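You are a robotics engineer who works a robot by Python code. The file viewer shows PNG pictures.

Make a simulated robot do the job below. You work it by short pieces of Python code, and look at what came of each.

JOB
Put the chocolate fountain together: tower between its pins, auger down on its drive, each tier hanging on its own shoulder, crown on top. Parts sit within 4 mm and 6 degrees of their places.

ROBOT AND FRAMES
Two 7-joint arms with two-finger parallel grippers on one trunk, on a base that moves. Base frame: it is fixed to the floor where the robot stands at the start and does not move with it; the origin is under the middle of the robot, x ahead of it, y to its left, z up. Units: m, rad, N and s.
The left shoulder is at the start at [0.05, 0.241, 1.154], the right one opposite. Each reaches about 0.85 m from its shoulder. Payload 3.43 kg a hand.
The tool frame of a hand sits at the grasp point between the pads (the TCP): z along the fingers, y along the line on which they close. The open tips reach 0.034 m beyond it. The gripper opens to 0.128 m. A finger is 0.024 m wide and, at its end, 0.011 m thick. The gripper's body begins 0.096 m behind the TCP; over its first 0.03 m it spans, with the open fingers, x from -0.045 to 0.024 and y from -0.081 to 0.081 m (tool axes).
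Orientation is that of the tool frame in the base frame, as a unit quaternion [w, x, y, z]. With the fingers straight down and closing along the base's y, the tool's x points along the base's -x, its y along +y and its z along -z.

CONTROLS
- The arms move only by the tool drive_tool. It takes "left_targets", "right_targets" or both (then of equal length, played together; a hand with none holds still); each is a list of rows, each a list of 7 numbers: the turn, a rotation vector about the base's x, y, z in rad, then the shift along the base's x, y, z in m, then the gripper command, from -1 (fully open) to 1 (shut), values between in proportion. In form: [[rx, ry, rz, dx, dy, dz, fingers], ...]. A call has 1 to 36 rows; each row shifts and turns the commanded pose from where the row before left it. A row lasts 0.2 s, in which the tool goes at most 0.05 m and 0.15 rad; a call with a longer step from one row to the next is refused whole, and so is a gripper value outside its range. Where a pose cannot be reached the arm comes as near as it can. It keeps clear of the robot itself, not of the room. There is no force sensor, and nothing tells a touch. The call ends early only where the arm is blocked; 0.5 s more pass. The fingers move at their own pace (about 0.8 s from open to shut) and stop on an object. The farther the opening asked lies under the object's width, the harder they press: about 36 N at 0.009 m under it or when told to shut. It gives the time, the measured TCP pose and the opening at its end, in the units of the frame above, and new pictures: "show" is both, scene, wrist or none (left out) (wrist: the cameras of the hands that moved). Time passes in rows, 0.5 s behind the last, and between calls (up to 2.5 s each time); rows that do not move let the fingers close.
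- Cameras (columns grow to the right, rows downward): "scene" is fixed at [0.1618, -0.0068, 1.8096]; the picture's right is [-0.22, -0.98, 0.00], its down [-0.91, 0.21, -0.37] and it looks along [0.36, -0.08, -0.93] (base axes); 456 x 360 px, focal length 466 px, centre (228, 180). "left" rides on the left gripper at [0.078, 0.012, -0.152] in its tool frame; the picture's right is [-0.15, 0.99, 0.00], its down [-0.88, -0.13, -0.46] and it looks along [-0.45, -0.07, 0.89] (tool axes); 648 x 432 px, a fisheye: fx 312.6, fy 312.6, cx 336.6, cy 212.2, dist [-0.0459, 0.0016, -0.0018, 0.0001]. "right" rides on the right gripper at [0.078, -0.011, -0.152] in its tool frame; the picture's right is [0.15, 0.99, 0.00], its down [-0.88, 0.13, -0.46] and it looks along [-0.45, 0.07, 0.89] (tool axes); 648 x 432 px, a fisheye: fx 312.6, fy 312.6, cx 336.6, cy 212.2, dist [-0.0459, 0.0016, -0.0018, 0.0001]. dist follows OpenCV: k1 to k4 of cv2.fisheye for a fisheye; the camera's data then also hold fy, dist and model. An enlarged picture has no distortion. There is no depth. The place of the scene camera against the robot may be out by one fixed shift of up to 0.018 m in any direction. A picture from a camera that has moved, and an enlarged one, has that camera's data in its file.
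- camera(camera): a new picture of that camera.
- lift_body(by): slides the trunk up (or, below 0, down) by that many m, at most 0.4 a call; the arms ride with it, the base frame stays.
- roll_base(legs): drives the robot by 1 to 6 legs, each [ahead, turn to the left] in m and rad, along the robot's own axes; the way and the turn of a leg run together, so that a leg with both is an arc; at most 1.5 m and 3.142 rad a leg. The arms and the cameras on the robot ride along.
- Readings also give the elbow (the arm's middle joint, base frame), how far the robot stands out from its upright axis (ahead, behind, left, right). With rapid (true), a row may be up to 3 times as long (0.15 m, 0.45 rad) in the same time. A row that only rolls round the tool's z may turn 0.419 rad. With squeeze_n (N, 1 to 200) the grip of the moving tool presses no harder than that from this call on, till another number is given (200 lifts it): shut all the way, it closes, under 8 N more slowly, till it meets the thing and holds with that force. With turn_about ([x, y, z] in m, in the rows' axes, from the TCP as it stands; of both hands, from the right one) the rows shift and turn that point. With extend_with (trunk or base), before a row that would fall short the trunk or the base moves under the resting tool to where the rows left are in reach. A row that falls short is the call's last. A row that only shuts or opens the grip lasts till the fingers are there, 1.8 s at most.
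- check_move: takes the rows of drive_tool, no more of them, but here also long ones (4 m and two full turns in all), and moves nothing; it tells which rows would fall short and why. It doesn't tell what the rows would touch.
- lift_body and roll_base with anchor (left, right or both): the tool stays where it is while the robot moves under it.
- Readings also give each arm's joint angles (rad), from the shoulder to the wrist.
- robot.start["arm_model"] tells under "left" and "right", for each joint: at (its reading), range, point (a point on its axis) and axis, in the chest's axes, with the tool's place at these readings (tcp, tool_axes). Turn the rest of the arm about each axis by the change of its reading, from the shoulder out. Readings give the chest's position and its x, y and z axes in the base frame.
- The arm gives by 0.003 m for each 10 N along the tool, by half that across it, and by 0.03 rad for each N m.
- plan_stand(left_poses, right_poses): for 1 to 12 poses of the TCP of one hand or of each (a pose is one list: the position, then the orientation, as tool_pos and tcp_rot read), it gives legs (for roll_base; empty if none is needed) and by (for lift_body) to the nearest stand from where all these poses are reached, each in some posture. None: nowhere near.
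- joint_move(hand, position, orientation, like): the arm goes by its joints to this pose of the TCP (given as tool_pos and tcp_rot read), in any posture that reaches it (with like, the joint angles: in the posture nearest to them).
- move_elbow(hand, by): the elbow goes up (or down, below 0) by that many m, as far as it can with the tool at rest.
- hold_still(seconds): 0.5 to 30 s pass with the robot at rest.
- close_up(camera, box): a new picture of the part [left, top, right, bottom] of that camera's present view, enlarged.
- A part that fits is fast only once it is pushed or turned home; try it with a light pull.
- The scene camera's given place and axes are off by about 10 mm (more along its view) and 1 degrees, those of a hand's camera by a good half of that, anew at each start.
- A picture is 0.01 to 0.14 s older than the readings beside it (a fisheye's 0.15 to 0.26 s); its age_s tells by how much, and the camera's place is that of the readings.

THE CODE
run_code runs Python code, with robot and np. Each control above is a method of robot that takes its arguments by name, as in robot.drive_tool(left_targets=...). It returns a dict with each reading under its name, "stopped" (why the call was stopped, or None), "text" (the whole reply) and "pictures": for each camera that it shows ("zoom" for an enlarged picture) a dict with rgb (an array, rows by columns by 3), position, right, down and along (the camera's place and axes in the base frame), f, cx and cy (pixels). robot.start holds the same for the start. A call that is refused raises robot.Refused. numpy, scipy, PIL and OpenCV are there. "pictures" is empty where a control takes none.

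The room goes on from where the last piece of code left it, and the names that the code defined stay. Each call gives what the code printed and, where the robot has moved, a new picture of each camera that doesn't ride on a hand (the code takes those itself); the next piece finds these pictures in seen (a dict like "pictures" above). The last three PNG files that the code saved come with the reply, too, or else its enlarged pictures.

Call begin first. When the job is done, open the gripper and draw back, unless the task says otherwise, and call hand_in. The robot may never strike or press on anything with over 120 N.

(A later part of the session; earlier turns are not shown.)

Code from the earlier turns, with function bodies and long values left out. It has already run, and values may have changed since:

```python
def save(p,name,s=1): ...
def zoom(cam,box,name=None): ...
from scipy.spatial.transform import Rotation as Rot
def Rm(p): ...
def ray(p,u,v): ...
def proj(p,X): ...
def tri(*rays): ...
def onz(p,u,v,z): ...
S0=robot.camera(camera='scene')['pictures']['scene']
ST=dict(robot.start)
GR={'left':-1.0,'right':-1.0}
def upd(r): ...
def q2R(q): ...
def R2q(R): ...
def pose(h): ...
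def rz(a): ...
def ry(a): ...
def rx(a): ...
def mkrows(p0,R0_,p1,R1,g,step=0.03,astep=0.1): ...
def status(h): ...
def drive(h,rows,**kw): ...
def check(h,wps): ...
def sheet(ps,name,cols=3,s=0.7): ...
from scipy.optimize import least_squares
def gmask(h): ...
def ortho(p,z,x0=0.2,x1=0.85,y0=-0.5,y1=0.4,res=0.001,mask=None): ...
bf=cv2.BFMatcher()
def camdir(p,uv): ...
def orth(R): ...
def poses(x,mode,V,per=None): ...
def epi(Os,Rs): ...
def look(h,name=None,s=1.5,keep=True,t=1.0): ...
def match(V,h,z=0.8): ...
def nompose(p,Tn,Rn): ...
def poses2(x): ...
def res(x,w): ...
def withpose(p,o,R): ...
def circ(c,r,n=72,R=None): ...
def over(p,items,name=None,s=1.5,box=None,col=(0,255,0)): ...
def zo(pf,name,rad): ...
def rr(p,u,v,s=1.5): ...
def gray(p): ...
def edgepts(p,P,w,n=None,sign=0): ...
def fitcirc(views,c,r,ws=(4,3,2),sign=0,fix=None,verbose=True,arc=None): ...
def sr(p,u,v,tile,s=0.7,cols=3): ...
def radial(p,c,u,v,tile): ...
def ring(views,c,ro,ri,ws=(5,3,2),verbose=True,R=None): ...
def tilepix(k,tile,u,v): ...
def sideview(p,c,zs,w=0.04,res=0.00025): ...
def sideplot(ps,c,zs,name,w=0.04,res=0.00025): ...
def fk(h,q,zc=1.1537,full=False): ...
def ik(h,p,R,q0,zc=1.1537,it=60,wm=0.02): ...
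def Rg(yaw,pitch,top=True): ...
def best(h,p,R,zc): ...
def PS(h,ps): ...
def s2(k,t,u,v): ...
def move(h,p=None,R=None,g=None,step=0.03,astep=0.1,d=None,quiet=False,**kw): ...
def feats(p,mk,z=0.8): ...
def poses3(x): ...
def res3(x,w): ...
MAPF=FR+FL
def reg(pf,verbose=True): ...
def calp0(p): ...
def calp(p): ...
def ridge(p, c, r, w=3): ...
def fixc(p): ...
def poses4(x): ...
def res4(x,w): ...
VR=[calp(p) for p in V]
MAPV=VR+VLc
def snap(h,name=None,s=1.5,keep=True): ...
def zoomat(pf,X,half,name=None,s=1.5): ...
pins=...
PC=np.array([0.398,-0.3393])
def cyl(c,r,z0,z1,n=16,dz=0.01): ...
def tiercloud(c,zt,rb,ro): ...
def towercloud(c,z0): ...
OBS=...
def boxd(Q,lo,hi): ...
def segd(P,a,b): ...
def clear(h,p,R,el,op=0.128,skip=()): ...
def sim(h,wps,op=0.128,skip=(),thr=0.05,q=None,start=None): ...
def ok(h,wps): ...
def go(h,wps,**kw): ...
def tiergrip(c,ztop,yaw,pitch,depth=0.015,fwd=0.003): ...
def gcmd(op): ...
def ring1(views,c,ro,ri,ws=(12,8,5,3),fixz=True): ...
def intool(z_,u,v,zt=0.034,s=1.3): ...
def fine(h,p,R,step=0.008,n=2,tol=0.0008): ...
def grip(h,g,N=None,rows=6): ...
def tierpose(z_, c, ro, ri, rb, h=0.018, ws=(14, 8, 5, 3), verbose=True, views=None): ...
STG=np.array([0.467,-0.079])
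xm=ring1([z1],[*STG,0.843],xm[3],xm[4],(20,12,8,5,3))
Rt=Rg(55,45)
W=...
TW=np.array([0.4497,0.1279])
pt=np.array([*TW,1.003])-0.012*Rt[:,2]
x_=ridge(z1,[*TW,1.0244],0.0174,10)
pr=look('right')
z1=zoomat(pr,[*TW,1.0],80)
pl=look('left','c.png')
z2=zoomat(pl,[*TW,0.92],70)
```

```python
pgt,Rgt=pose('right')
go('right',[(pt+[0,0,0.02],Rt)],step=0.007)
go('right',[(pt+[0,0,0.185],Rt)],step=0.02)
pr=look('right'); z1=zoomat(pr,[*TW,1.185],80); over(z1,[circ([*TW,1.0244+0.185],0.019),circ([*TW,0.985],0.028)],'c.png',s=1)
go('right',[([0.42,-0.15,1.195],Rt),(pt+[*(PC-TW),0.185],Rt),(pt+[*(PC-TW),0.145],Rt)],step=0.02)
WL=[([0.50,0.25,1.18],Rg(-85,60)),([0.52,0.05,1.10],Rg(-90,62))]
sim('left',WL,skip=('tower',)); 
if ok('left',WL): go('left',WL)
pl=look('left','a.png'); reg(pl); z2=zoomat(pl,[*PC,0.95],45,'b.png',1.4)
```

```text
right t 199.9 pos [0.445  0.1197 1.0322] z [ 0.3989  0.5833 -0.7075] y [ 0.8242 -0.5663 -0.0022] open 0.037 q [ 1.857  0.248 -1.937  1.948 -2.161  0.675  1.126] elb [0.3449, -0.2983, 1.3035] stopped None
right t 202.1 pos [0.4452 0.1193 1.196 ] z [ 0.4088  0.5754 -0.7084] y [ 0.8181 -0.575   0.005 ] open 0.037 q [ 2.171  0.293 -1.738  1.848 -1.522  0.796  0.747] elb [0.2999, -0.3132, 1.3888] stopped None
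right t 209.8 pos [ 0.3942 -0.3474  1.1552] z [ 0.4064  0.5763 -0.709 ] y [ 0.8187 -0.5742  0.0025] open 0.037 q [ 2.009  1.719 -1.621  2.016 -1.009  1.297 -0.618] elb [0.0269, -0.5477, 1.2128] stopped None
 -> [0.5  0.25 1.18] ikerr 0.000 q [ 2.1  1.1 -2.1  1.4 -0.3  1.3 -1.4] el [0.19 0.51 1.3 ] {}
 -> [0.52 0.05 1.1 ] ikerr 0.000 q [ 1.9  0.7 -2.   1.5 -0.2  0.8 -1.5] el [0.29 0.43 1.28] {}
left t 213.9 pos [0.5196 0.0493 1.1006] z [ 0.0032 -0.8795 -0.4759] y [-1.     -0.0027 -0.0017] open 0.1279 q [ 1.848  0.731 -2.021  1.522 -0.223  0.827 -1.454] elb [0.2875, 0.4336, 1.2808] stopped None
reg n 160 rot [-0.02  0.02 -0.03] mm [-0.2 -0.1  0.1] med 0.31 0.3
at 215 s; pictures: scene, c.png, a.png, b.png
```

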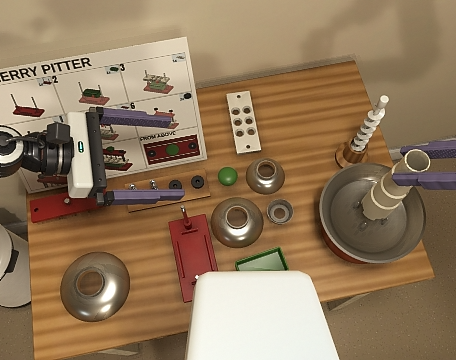

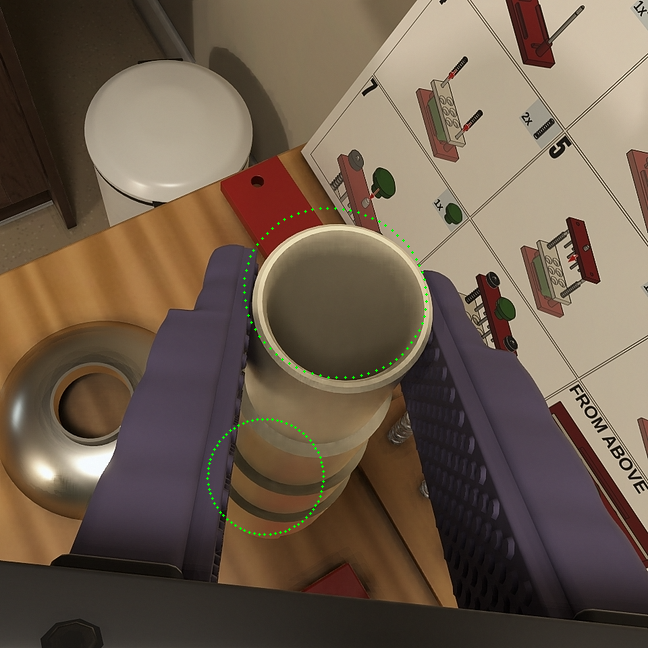

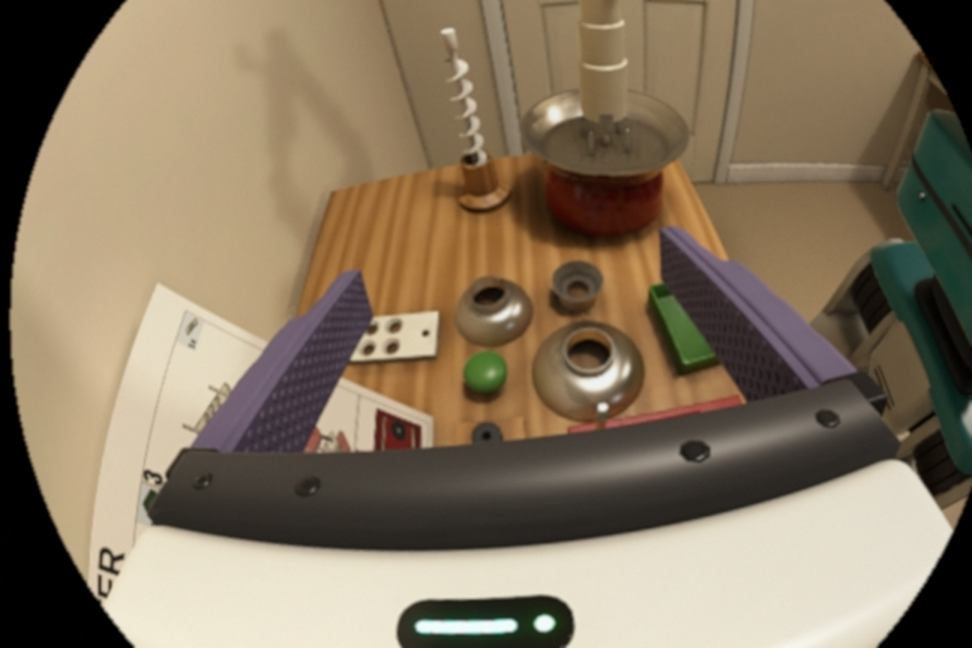

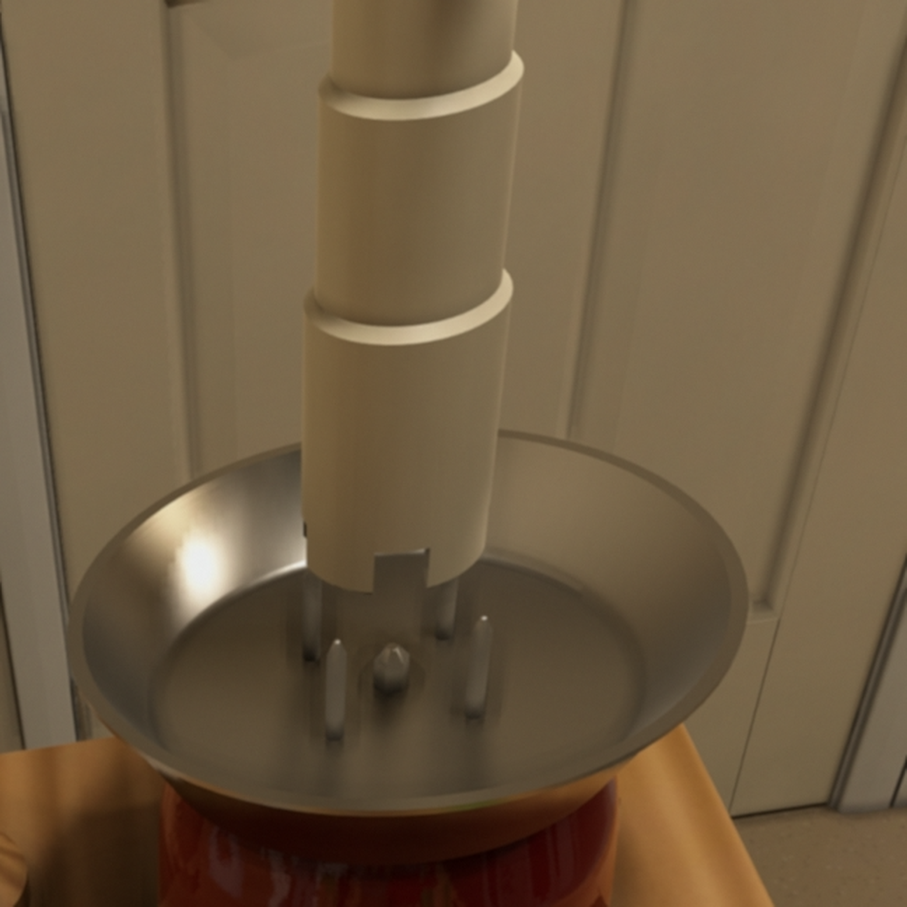

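```python
def szoom(box):
    z=fixc(dict(robot.close_up(camera='scene',box=[int(round(b)) for b in box])['pictures']['zoom'])); z['hand']='scene'; return z
tiles=[szoom(b) for b in ([0,40,190,190],[130,40,320,190],[260,40,450,190],[20,180,210,330],[150,150,340,300],[266,150,456,300])]
print(tiles[0]['position'],Rm(tiles[0]),S0['position'])
ms=[]
for t in tiles:
    F=feats(t,np.full(t['rgb'].shape[:2],255,np.uint8))
    for j,G in enumerate(MAPF):
        for a,b in bf.knnMatch(F[1],G[1],k=2):
            if a.distance<0.7*b.distance and np.linalg.norm(F[0][a.queryIdx]-G[0][a.trainIdx])<60 and F[3][a.queryIdx]<18: ms.append((j,camdir(t,F[2][a.queryIdx])[0],G[2][a.trainIdx]))
jj=[m[0] for m in ms]; da=np.array([m[1] for m in ms]); db=camdir(VR[0],np.array([m[2] for m in ms])); print(len(ms))
b=np.einsum('nij,nj->ni',np.array([Rm(MAPV[j]) for j in jj]),db); Ob=np.array([MAPV[j]['position'] for j in jj])
So,SR=np.array(tiles[0]['position']),orth(Rm(tiles[0]))
def ep(x):
    o=So+x[3:];R=Rot.from_rotvec(x[:3]).as_matrix()@SR; a=da@R.T; t=Ob-o; t=t/np.linalg.norm(t,axis=1)[:,None]
    return 312*np.einsum('ni,ni->n',np.cross(a,b),t)/np.sqrt((np.cross(t,a)**2).sum(1)+(np.cross(t,b)**2).sum(1))
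x=np.zeros(6)
for sc in (5,3,1.5,0.8,0.4,0.3,0.3):
    e=ep(x); w=1/np.sqrt(1+(e/sc)**2)/0.4*(abs(e)<6*sc); so=least_squares(lambda x:np.concatenate([ep(x)*w,x[:3]/np.radians(1.5),x[3:]/0.02]),x,x_scale=0.001); x=so.x
print(np.degrees(x[:3]),x[3:],np.median(abs(ep(x))),np.sqrt(np.diag(np.linalg.inv(so.jac.T@so.jac))))
SCP=(So+x[3:],Rot.from_rotvec(x[:3]).as_matrix()@SR)
SC=withpose(fixc(dict(S0)),*SCP)
def sz(X,half=30):
    u,v=proj(SC,X)[0]; hx=half*456/360; u=np.clip(u,hx,456-hx); v=np.clip(v,half,360-half)
    return withpose(szoom([u-hx,v-half,u+hx,v+half]),*SCP)
TSEG=[(0.028,0.016,0.068),(0.025,0.078,0.118),(0.022,0.128,0.168),(0.019,0.178,0.220)]
def towerdraw(x):
    R=Rot.from_rotvec([x[3],x[4],0]).as_matrix(); return [circ(x[:3]+h*R[:,2],r,48,R) for r,h in ((0.028,0),(0.028,0.070),(0.025,0.120),(0.022,0.170),(0.019,0.223))]
pr=look('right'); reg(pr); z1=zoomat(pr,[*PC,1.05],70); z3=sz([*PC,1.02],45)
x0=np.array([*PC,0.945,0,0])
over(z1,towerdraw(x0)+[pins],'a.png',s=1.3);over(z2,towerdraw(x0)+[pins],'b.png',s=1.3);over(z3,towerdraw(x0)+[pins],'c.png',s=2)
```

```text
[ 0.1618 -0.0068  1.8096] [[-0.2212 -0.9075  0.3571]
 [-0.9752  0.2059 -0.081 ]
 [ 0.     -0.3662 -0.9305]] [ 0.1618 -0.0068  1.8096]
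560
[-0.1553 -0.2482  0.809 ] [0.0153 0.0112 0.0019] 0.151442319310413 [0.0024 0.0024 0.0009 0.0025 0.0027 0.0013]
reg n 515 rot [ 0.06 -0.02 -0.08] mm [ 0.3 -0.3  0.4] med 0.42 0.19
at 216 s; pictures: scene, a.png, b.png, c.png
```

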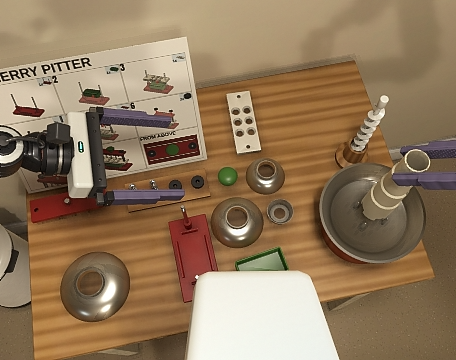

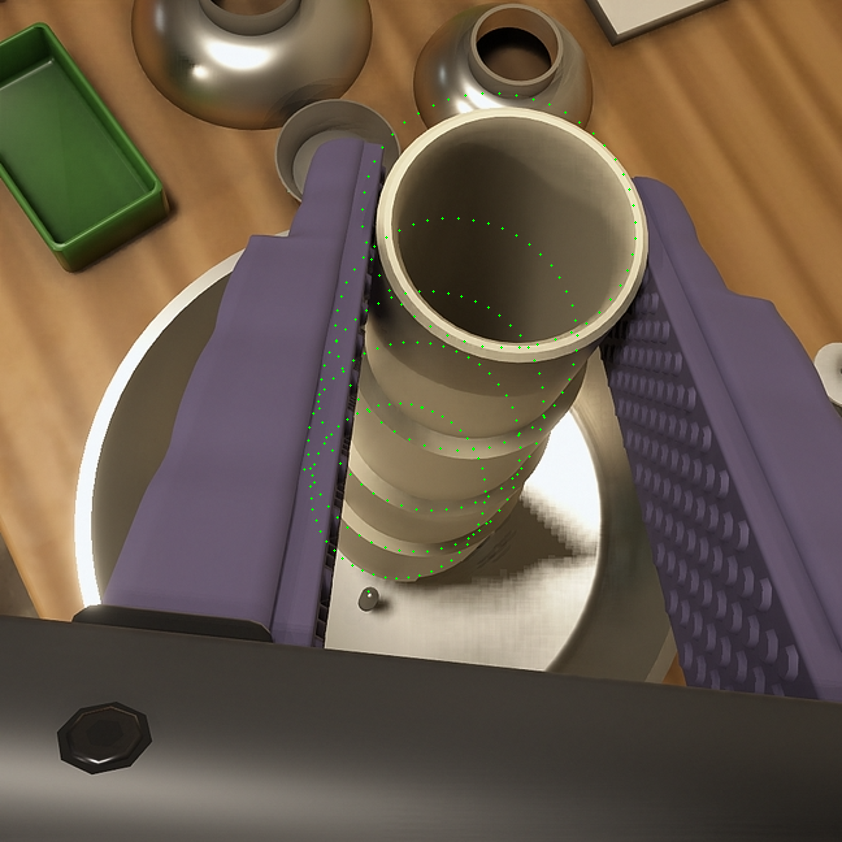

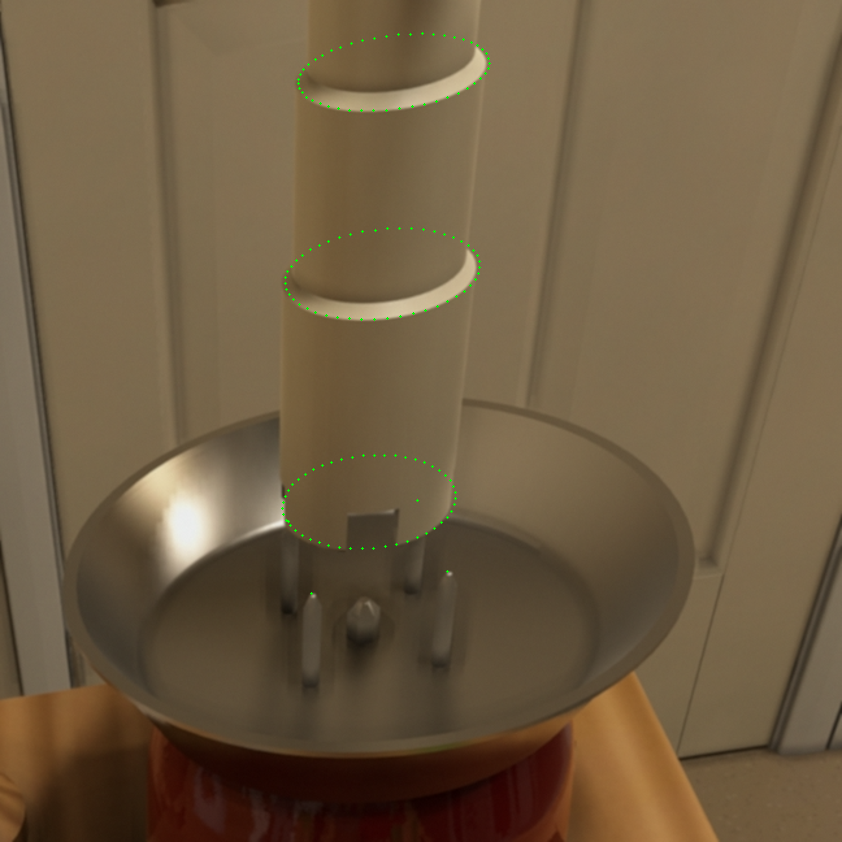

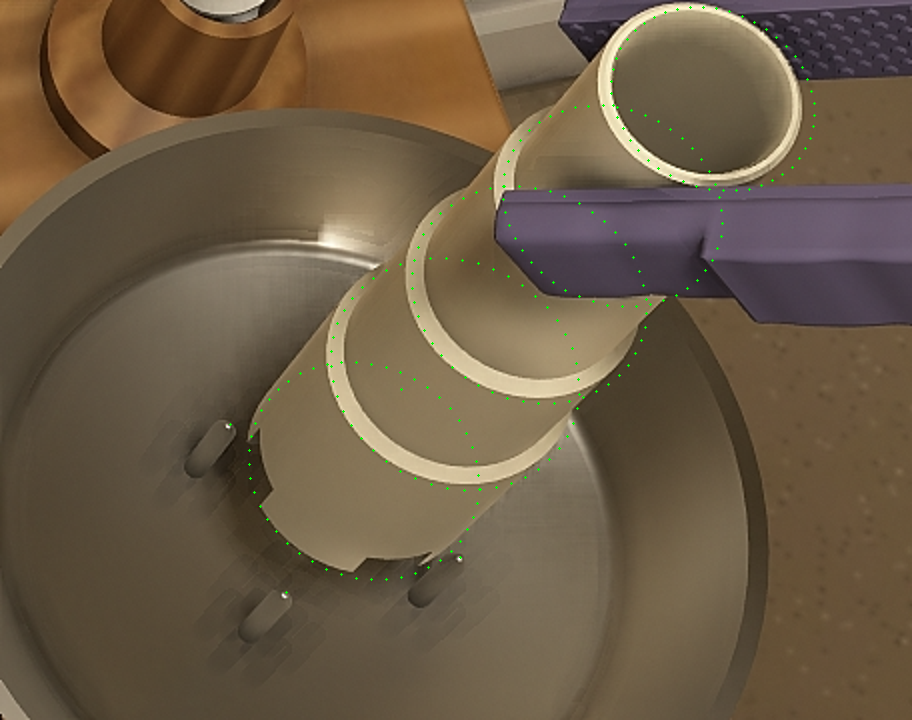

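```python
move('right',d=[0,0.0005,-0.028],step=0.004)
def views3(X,hr=70,hl=45,hs=45,dz=0.0):
    global pr,pl
    pr=look('right'); reg(pr,False); pl=snap('left'); reg(pl,False)
    return zoomat(pr,np.array(X)+[0,0,dz],hr),zoomat(pl,X,hl),sz(np.array(X)+[0,0,dz/2],hs)
z1,z2,z3=views3([*PC,0.94],dz=0.1)
x0=np.array([*PC,0.917,0,0])
over(z1,towerdraw(x0)+[pins],'a.png',s=1.3);over(z2,towerdraw(x0)+[pins],'b.png',s=1.3);over(z3,towerdraw(x0)+[pins],'c.png',s=2)
```

```text
right t 217.7 pos [ 0.3942 -0.3463  1.1285] z [ 0.4064  0.5763 -0.709 ] y [ 0.8187 -0.5742  0.0025] open 0.037 q [ 1.96   1.751 -1.663  2.042 -1.028  1.227 -0.667] elb [0.0175, -0.5498, 1.2104] stopped None
at 219 s; pictures: scene, a.png, b.png, c.png
```

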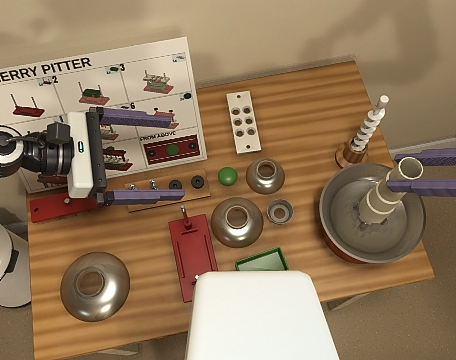

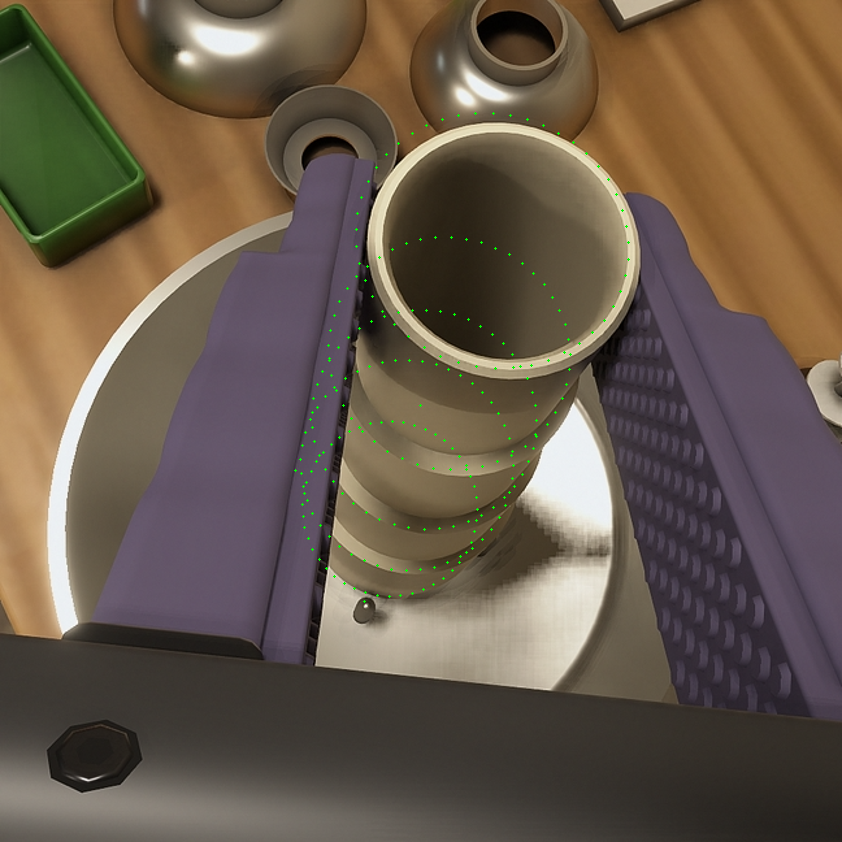

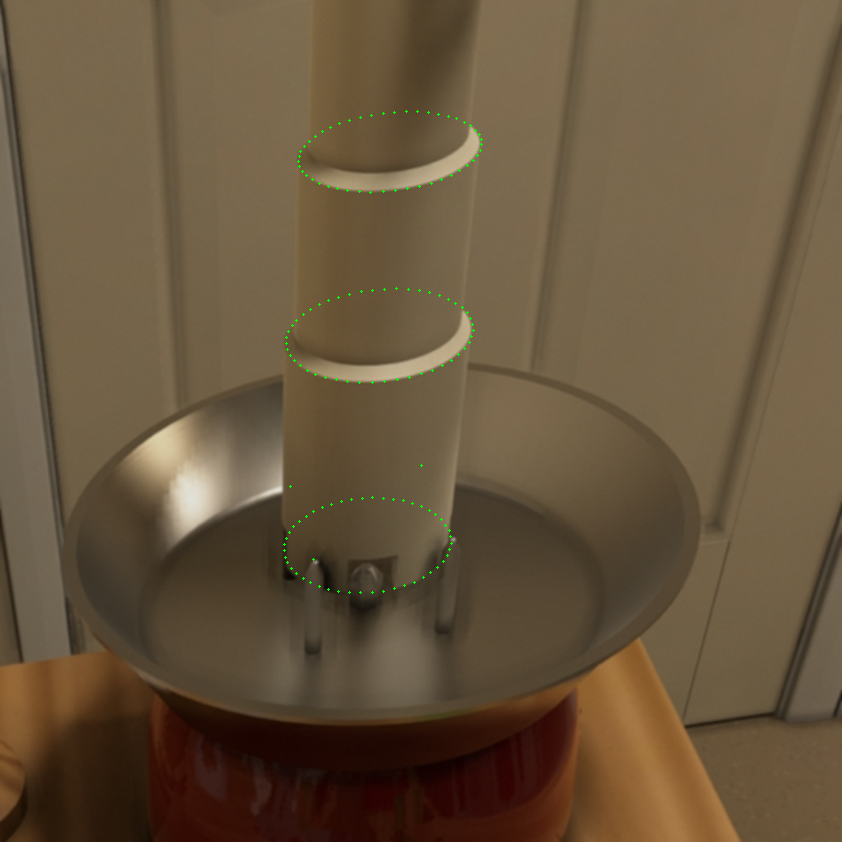

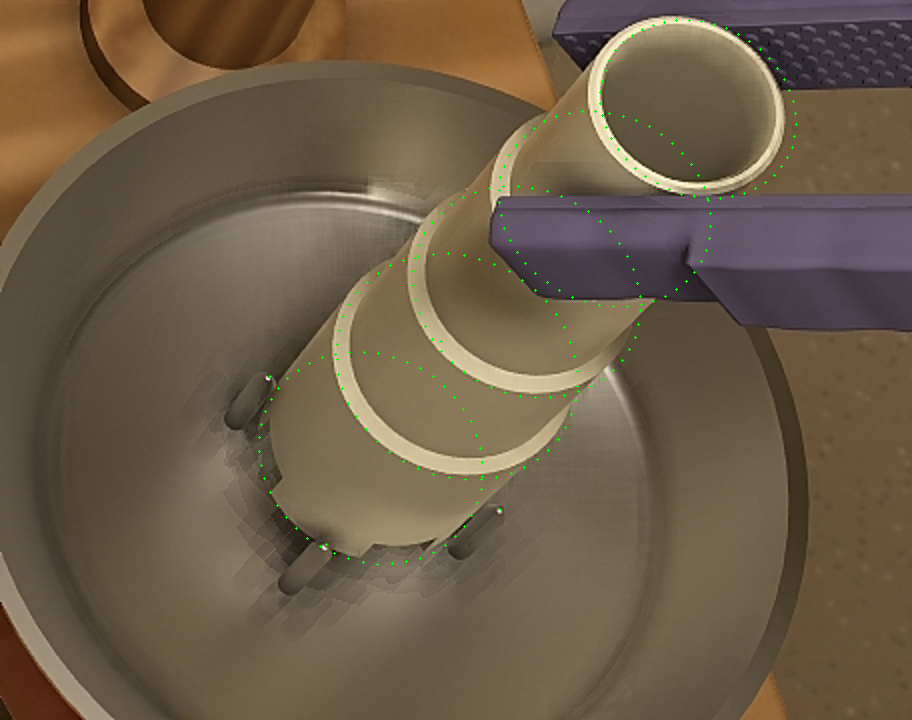

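```python
move('right',d=[0,0.0003,-0.0232],step=0.004)
z1,z2,z3=views3([*PC,0.94],dz=0.08)
x0=np.array([*PC,0.894,0,0]); print(ridge(z1,[*PC,1.118],0.0174,14))
over(z1,towerdraw(x0)+[pins],'a.png',s=1);over(z2,towerdraw(x0)+[pins],'b.png',s=1.5)
```

```text
right t 220.1 pos [ 0.3952 -0.3452  1.1078] z [ 0.4064  0.5763 -0.709 ] y [ 0.8187 -0.5742  0.0025] open 0.037 q [ 1.922  1.765 -1.696  2.056 -1.042  1.173 -0.705] elb [0.0142, -0.5499, 1.2062] stopped None
(array([ 0.4001, -0.3394,  1.118 ]), np.float64(0.6757933809923968), np.int64(64))
at 221 s; pictures: scene, a.png, b.png
```

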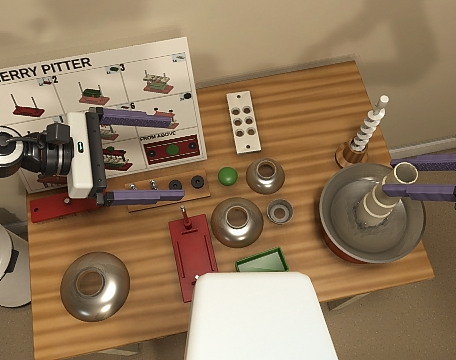

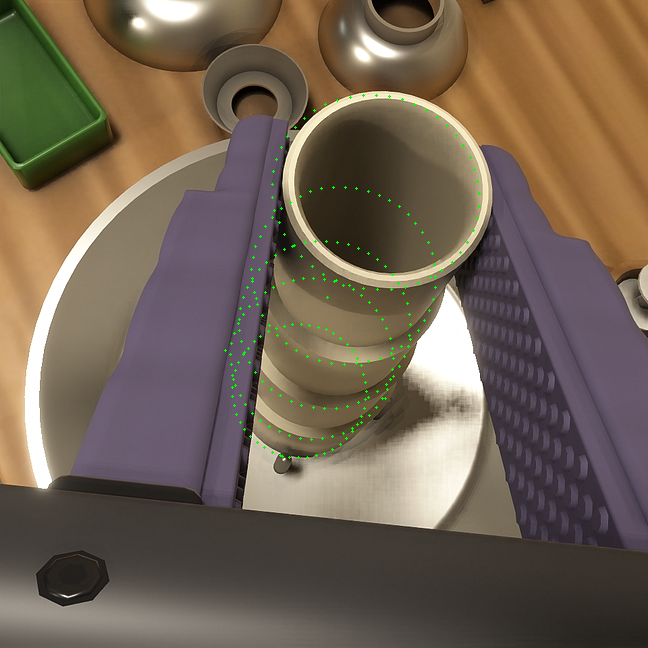

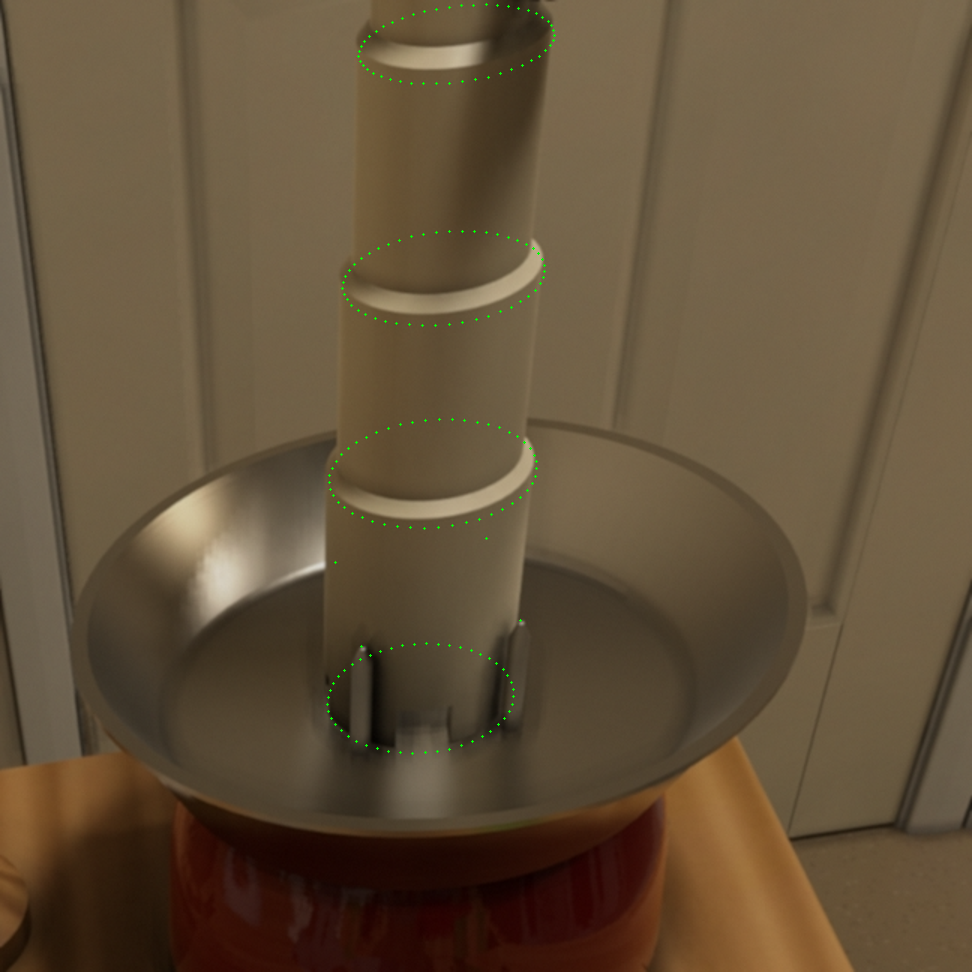

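```python
move('right',d=[0,0,0.001],step=0.004)
grip('right',gcmd(0.05),rows=4);grip('right',gcmd(0.08),rows=4)
p_,R_=pose('right'); go('right',[(p_+[0,0,0.07],Rt)],step=0.015)
z1,z2,z3=views3([*PC,0.94],dz=0.08,hl=30)
xtop=ridge(z1,[*PC,1.120],0.0174,14);print(xtop)
z4=zoomat(pl,[*PC,1.08],40)
x0=np.array([*PC,0.896,0,0])
over(z1,towerdraw(x0)+[pins],'a.png',s=1);over(z2,towerdraw(x0)[:2]+[pins],'b.png',s=1.5); save(z2,'c.png',1.5)
```

```text
right t 221.4 pos [ 0.3953 -0.3452  1.1078] z [ 0.4064  0.5763 -0.709 ] y [ 0.8187 -0.5742  0.0025] open 0.037 q [ 1.922  1.765 -1.695  2.054 -1.042  1.173 -0.705] elb [0.0142, -0.5499, 1.2062] stopped None
right t 222.6 pos [ 0.3936 -0.3463  1.1062] z [ 0.4054  0.5778 -0.7084] y [ 0.8191 -0.5737  0.0009] open 0.0503 q [ 1.918  1.766 -1.698  2.058 -1.042  1.169 -0.707] elb [0.0116, -0.5489, 1.207] stopped None
right t 224.0 pos [ 0.3936 -0.3464  1.1063] z [ 0.4054  0.5778 -0.7084] y [ 0.8191 -0.5737  0.0009] open 0.0803 q [ 1.918  1.766 -1.698  2.058 -1.042  1.169 -0.707] elb [0.0116, -0.5489, 1.207] stopped None
right t 225.5 pos [ 0.394  -0.3438  1.176 ] z [ 0.4071  0.5762 -0.7087] y [ 0.8178 -0.5756  0.0018] open 0.0803 q [ 1.977  1.689 -1.531  1.995 -0.988  1.337 -0.579] elb [0.0349, -0.5485, 1.2184] stopped None
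(array([ 0.3997, -0.3404,  1.12  ]), np.float64(0.2903819815101478), np.int64(90))
at 226 s; pictures: scene, a.png, b.png, c.png
```

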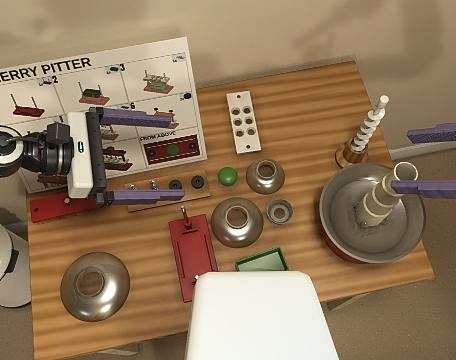

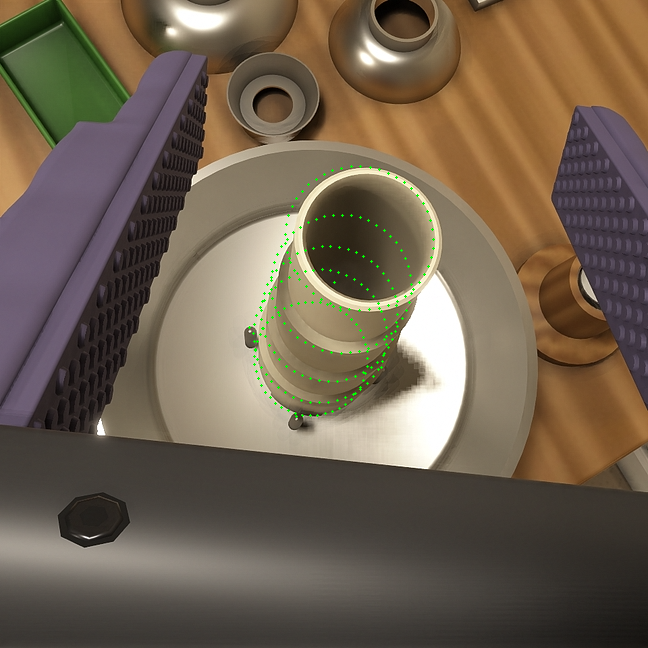

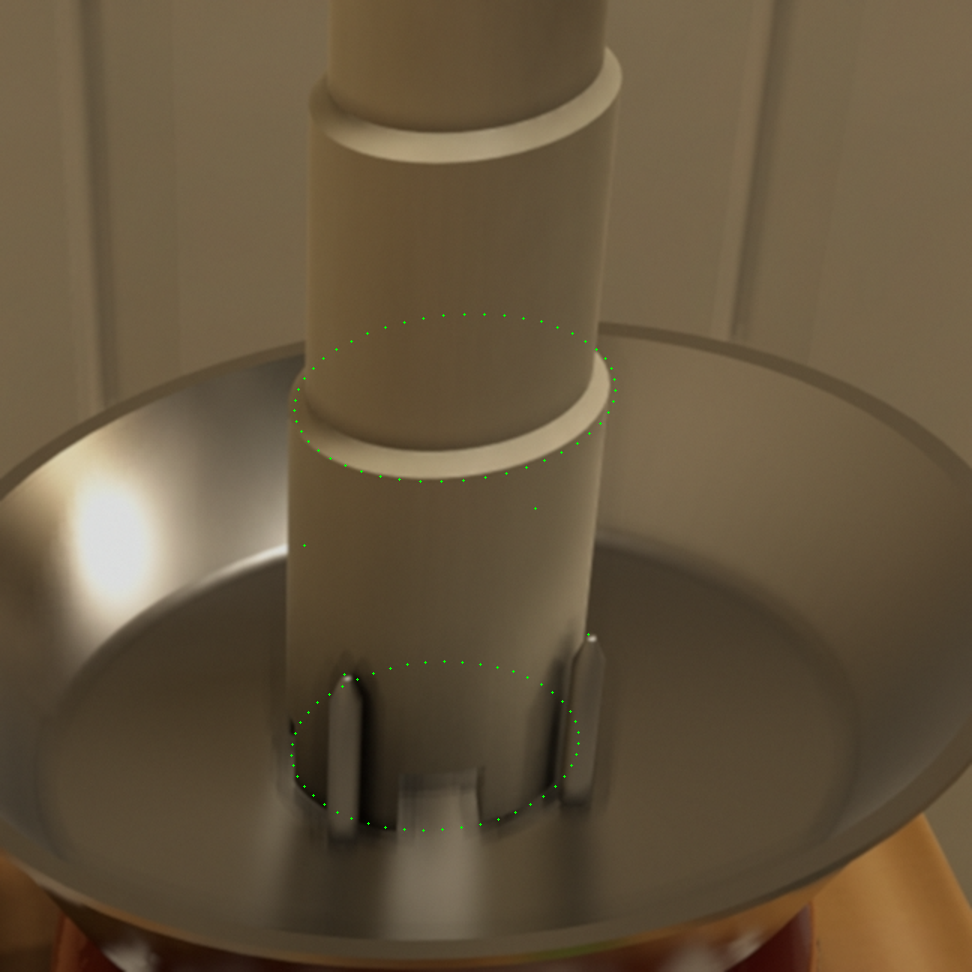

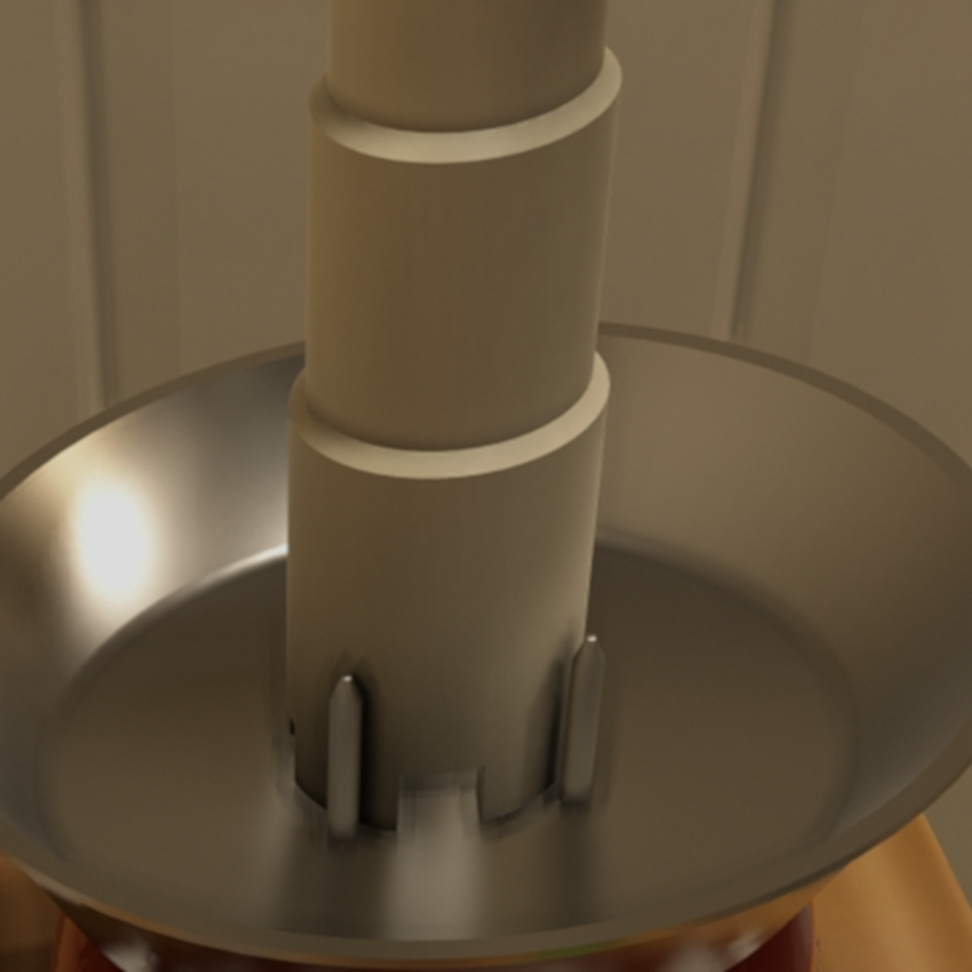

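```python
TC=np.array([0.3993,-0.340]); OBS['tower']=towercloud(TC,0.896)
AG=np.array([0.569,-0.383])
pa,Ra=tiergrip(AG,1.060,65,58,depth=0.018,fwd=-0.005); print(pa)
W=[([0.40,-0.37,1.23],Rt),([0.52,-0.43,1.20],Ra),(pa+[-0.015,-0.03,0.07],Ra),(pa+[0,0,0.04],Ra),(pa,Ra),(pa+[0,0,0.10],Ra),(pa+[0,0,0.33],Ra),(pa+[*(TC-AG),0.33],Ra),(pa+[*(TC-AG),0.09],Ra)]
sim('right',W,0.06,thr=0.06); print(ok('right',W))
GR['right']=gcmd(0.06); go('right',W[:3],step=0.02)
pr=look('right','a.png'); reg(pr); z1=zoomat(pr,[*AG,1.0],60); pl=snap('left'); reg(pl); z2=zoomat(pl,[*AG,0.95],70); z3=sz([*AG,0.98],40)
sideplot([z1,z2,z3],AG,(0.78,1.08),'b.png')
```

```text
[ 0.5614 -0.3993  1.0693]
 -> [ 0.4  -0.37  1.23] ikerr 0.000 q [ 2.   1.6 -1.4  1.8 -0.9  1.5 -0.6] el [ 0.06 -0.55  1.23] {'tower': (0.042, 'fing')}
 -> [ 0.52 -0.43  1.2 ] ikerr 0.000 q [ 1.8  1.3 -1.6  1.1 -0.6  1.5 -1.2] el [ 0.16 -0.53  1.25] {}
 -> [ 0.5464 -0.4293  1.1393] ikerr 0.000 q [ 1.7  1.2 -1.6  1.  -0.6  1.4 -1.4] el [ 0.17 -0.52  1.24] {}
 -> [ 0.5614 -0.3993  1.1093] ikerr 0.000 q [ 1.6  1.2 -1.6  1.1 -0.6  1.3 -1.4] el [ 0.18 -0.52  1.23] {'auger': (0.031, 'fing')}
 -> [ 0.5614 -0.3993  1.0693] ikerr 0.000 q [ 1.5  1.2 -1.6  1.1 -0.5  1.3 -1.5] el [ 0.18 -0.52  1.22] {'auger': (0.019, 'fing')}
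 -> [ 0.5614 -0.3993  1.1693] ikerr 0.000 q [ 1.8  1.2 -1.6  1.  -0.6  1.4 -1.3] el [ 0.19 -0.52  1.25] {'auger': (0.022, 'fing')}
 -> [ 0.5614 -0.3993  1.3993] ikerr 0.016 q [ 2.2  0.6 -1.6  0.  -0.8  2.  -1.2] el [ 0.27 -0.4   1.38] {}
 -> [ 0.3917 -0.3563  1.3993] ikerr 1.757 q [-0.4 -0.4 -2.6  0.  -1.9  2.  -3. ] el [-0.08 -0.11  0.97] {}
 -> [ 0.3917 -0.3563  1.1593] ikerr 2.019 q [-0.1  2.6 -0.7  1.9 -2.5 -1.2  0.9] el [ 0.1  -0.42  1.47] {'tower': (0.016, 'fing')}
right hand would fall short: row 7 (row 7: the arm is stretched; short by 0.022 m and 0.0 rad; another posture of the arm reaches the last pose; with extend_with the robot looks for a place from which the rows are in reach)
False
right t 230.6 pos [ 0.5465 -0.4304  1.1409] z [ 0.3591  0.7665 -0.5325] y [ 0.9059 -0.4235  0.0012] open 0.0601 q [ 1.716  1.225 -1.644  1.007 -0.574  1.426 -1.388] elb [0.1749, -0.527, 1.2404] stopped None
reg n 262 rot [ 0.01 -0.04 -0.05] mm [ 0.4 -0.1  0.1] med 0.46 0.25
reg n 146 rot [-0.    0.01 -0.03] mm [-0.1 -0.   0. ] med 0.22 0.23
at 232 s; pictures: scene, a.png, b.png
```

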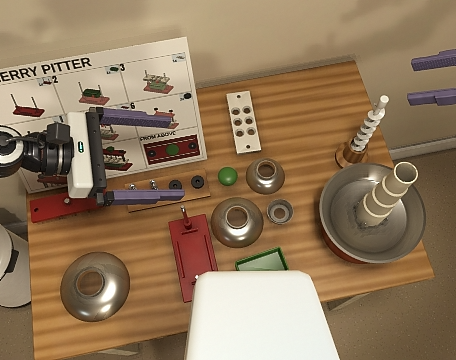

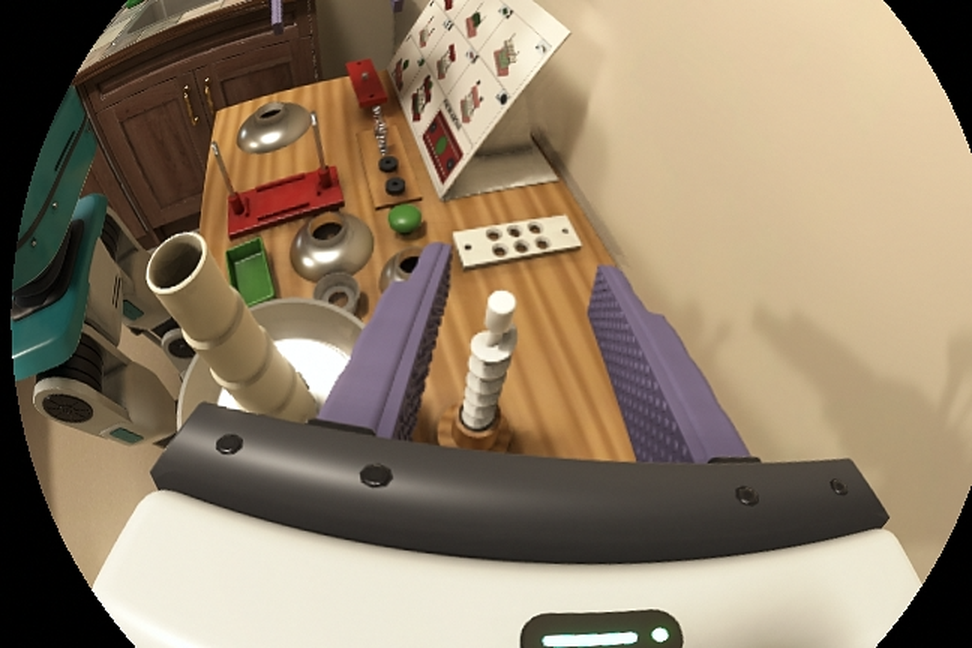

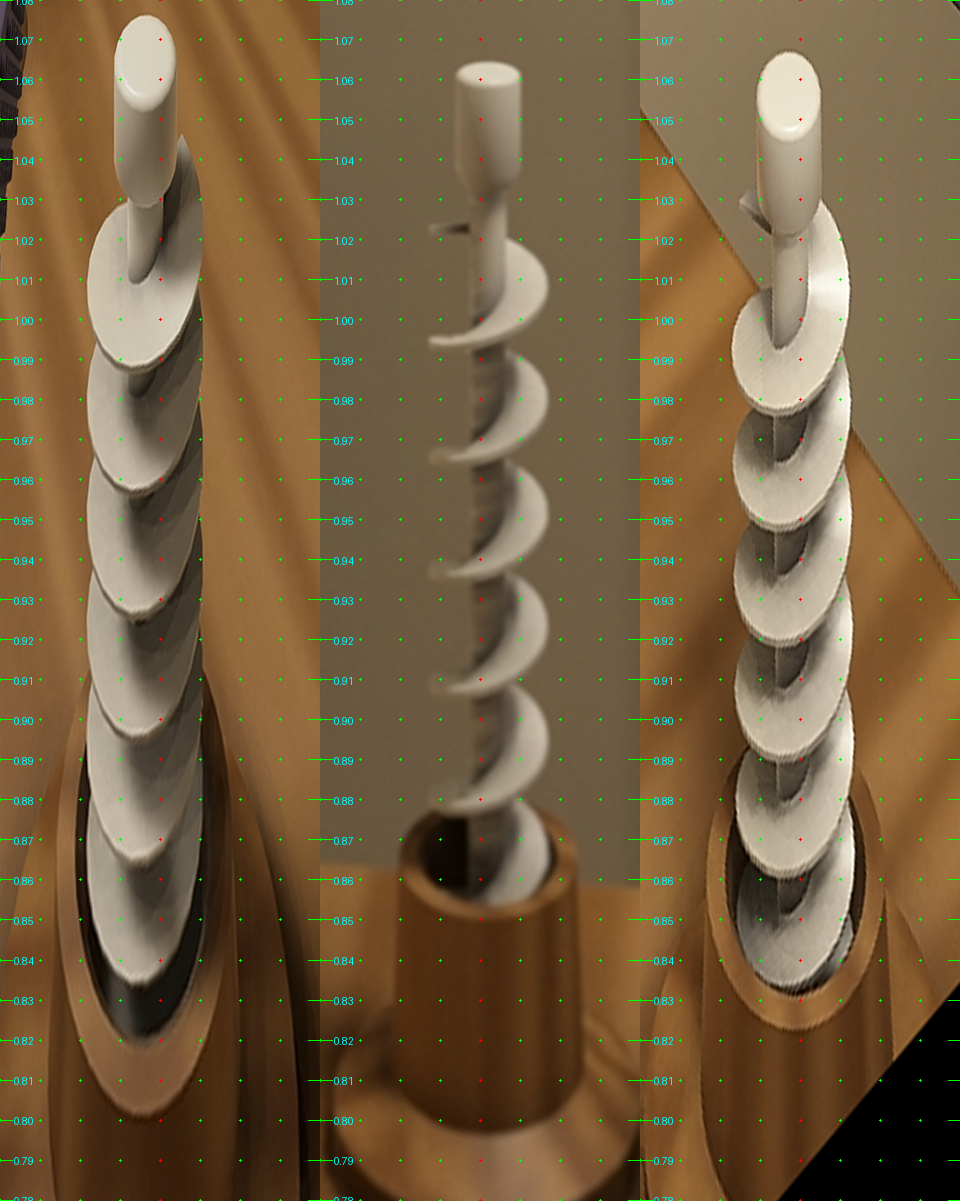

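```python
def sideray(p,c,s_,z_):
    n=np.array(p['position'])[:2]-np.array(c[:2]); n/=np.linalg.norm(n); t=np.array([-n[1],n[0]]); X=np.array([*(np.array(c[:2])+s_*t),z_]); d=X-p['position']; return np.array(p['position']),d/np.linalg.norm(d)
kt,e=tri(sideray(z1,AG,-0.0038,1.0648),sideray(z2,AG,0.0021,1.0614),sideray(z3,AG,-0.0027,1.0565)); print(kt,e)
print('holder',tri(sideray(z1,AG,-0.0045,0.865),sideray(z2,AG,0.0022,0.864),sideray(z3,AG,-0.001,0.86)))
AG=kt[:2].copy()
pa,Ra=tiergrip(AG,kt[2],65,58,depth=0.018,fwd=-0.005); print(pa)
Ri=Rg(50,58); off=pa-kt; offi=rz(-15)@off
W=[(pa+[0,0,0.04],Ra),(pa,Ra),(pa+[0,0,0.16],Ra),(np.array([0.50,-0.39,1.39]),Ri),(np.array([*TC,1.39])+offi,Ri),(np.array([*TC,1.15])+offi,Ri)]
sim('right',W,0.06,thr=0.06); print(ok('right',W))
```

```text
[ 0.567  -0.3788  1.0624] [0.0007, 0.0007, 0.0011]
holder (array([ 0.5663, -0.3803,  0.8659]), [0.0013, 0.0003, 0.0011])
[ 0.5594 -0.3951  1.0718]
 -> [ 0.5594 -0.3951  1.1118] ikerr 0.000 q [ 1.7  1.2 -1.7  1.1 -0.6  1.3 -1.4] el [ 0.18 -0.52  1.23] {'auger': (0.031, 'fing')}
 -> [ 0.5594 -0.3951  1.0718] ikerr 0.000 q [ 1.6  1.2 -1.7  1.1 -0.5  1.3 -1.5] el [ 0.18 -0.52  1.22] {'auger': (0.018, 'fing')}
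 -> [ 0.5594 -0.3951  1.2318] ikerr 0.000 q [ 1.9  1.1 -1.6  1.  -0.6  1.5 -1.2] el [ 0.19 -0.51  1.27] {'auger': (0.021, 'fing')}
 -> [ 0.5  -0.39  1.39] ikerr 0.000 q [ 2.3  1.2 -1.6  1.2 -0.9  1.5 -0.6] el [ 0.15 -0.52  1.31] {}
 -> [ 0.3877 -0.3538  1.3993] ikerr 0.000 q [ 2.5  1.4 -1.5  1.6 -0.9  1.6 -0.3] el [ 0.09 -0.54  1.28] {}
 -> [ 0.3877 -0.3538  1.1593] ikerr 0.000 q [ 2.2  1.9 -1.8  2.1 -1.   1.2 -0.7] el [-0.02 -0.54  1.17] {'tower': (0.016, 'fing')}
True
at 232 s; pictures: scene
```

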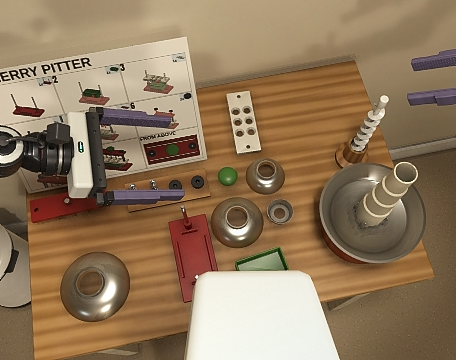

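```python
go('right',[(pa+[0,0,0.035],Ra)],step=0.015); fine('right',pa,Ra,n=1)
pr=look('right'); reg(pr); z1=zoomat(pr,[*AG,1.03],50); pl=snap('left'); reg(pl); z2=zoomat(pl,[*AG,1.05],30)
over(z1,[circ(kt,0.008,24),circ([*AG,0.865],0.022)],'a.png',s=1.2); over(z2,[circ(kt,0.008,24)],'b.png',s=1.2)
```

```text
right t 232.8 pos [ 0.5597 -0.3933  1.1077] z [ 0.3548  0.7691 -0.5316] y [ 0.9089 -0.417   0.0032] open 0.0601 q [ 1.639  1.206 -1.646  1.101 -0.559  1.293 -1.395] elb [0.1792, -0.5219, 1.2315] stopped None
right t 235.3 pos [ 0.5614 -0.396   1.0709] z [ 0.3571  0.7673 -0.5327] y [ 0.9075 -0.42    0.0034] open 0.0601 q [ 1.548  1.196 -1.653  1.082 -0.518  1.25  -1.485] elb [0.1826, -0.5219, 1.2246] stopped None
reg n 180 rot [0.11 0.   0.01] mm [0.1 0.3 0.4] med 0.59 0.35
reg n 146 rot [ 0.    0.01 -0.03] mm [-0.1 -0.   0. ] med 0.24 0.25
at 236 s; pictures: scene, a.png, b.png
```

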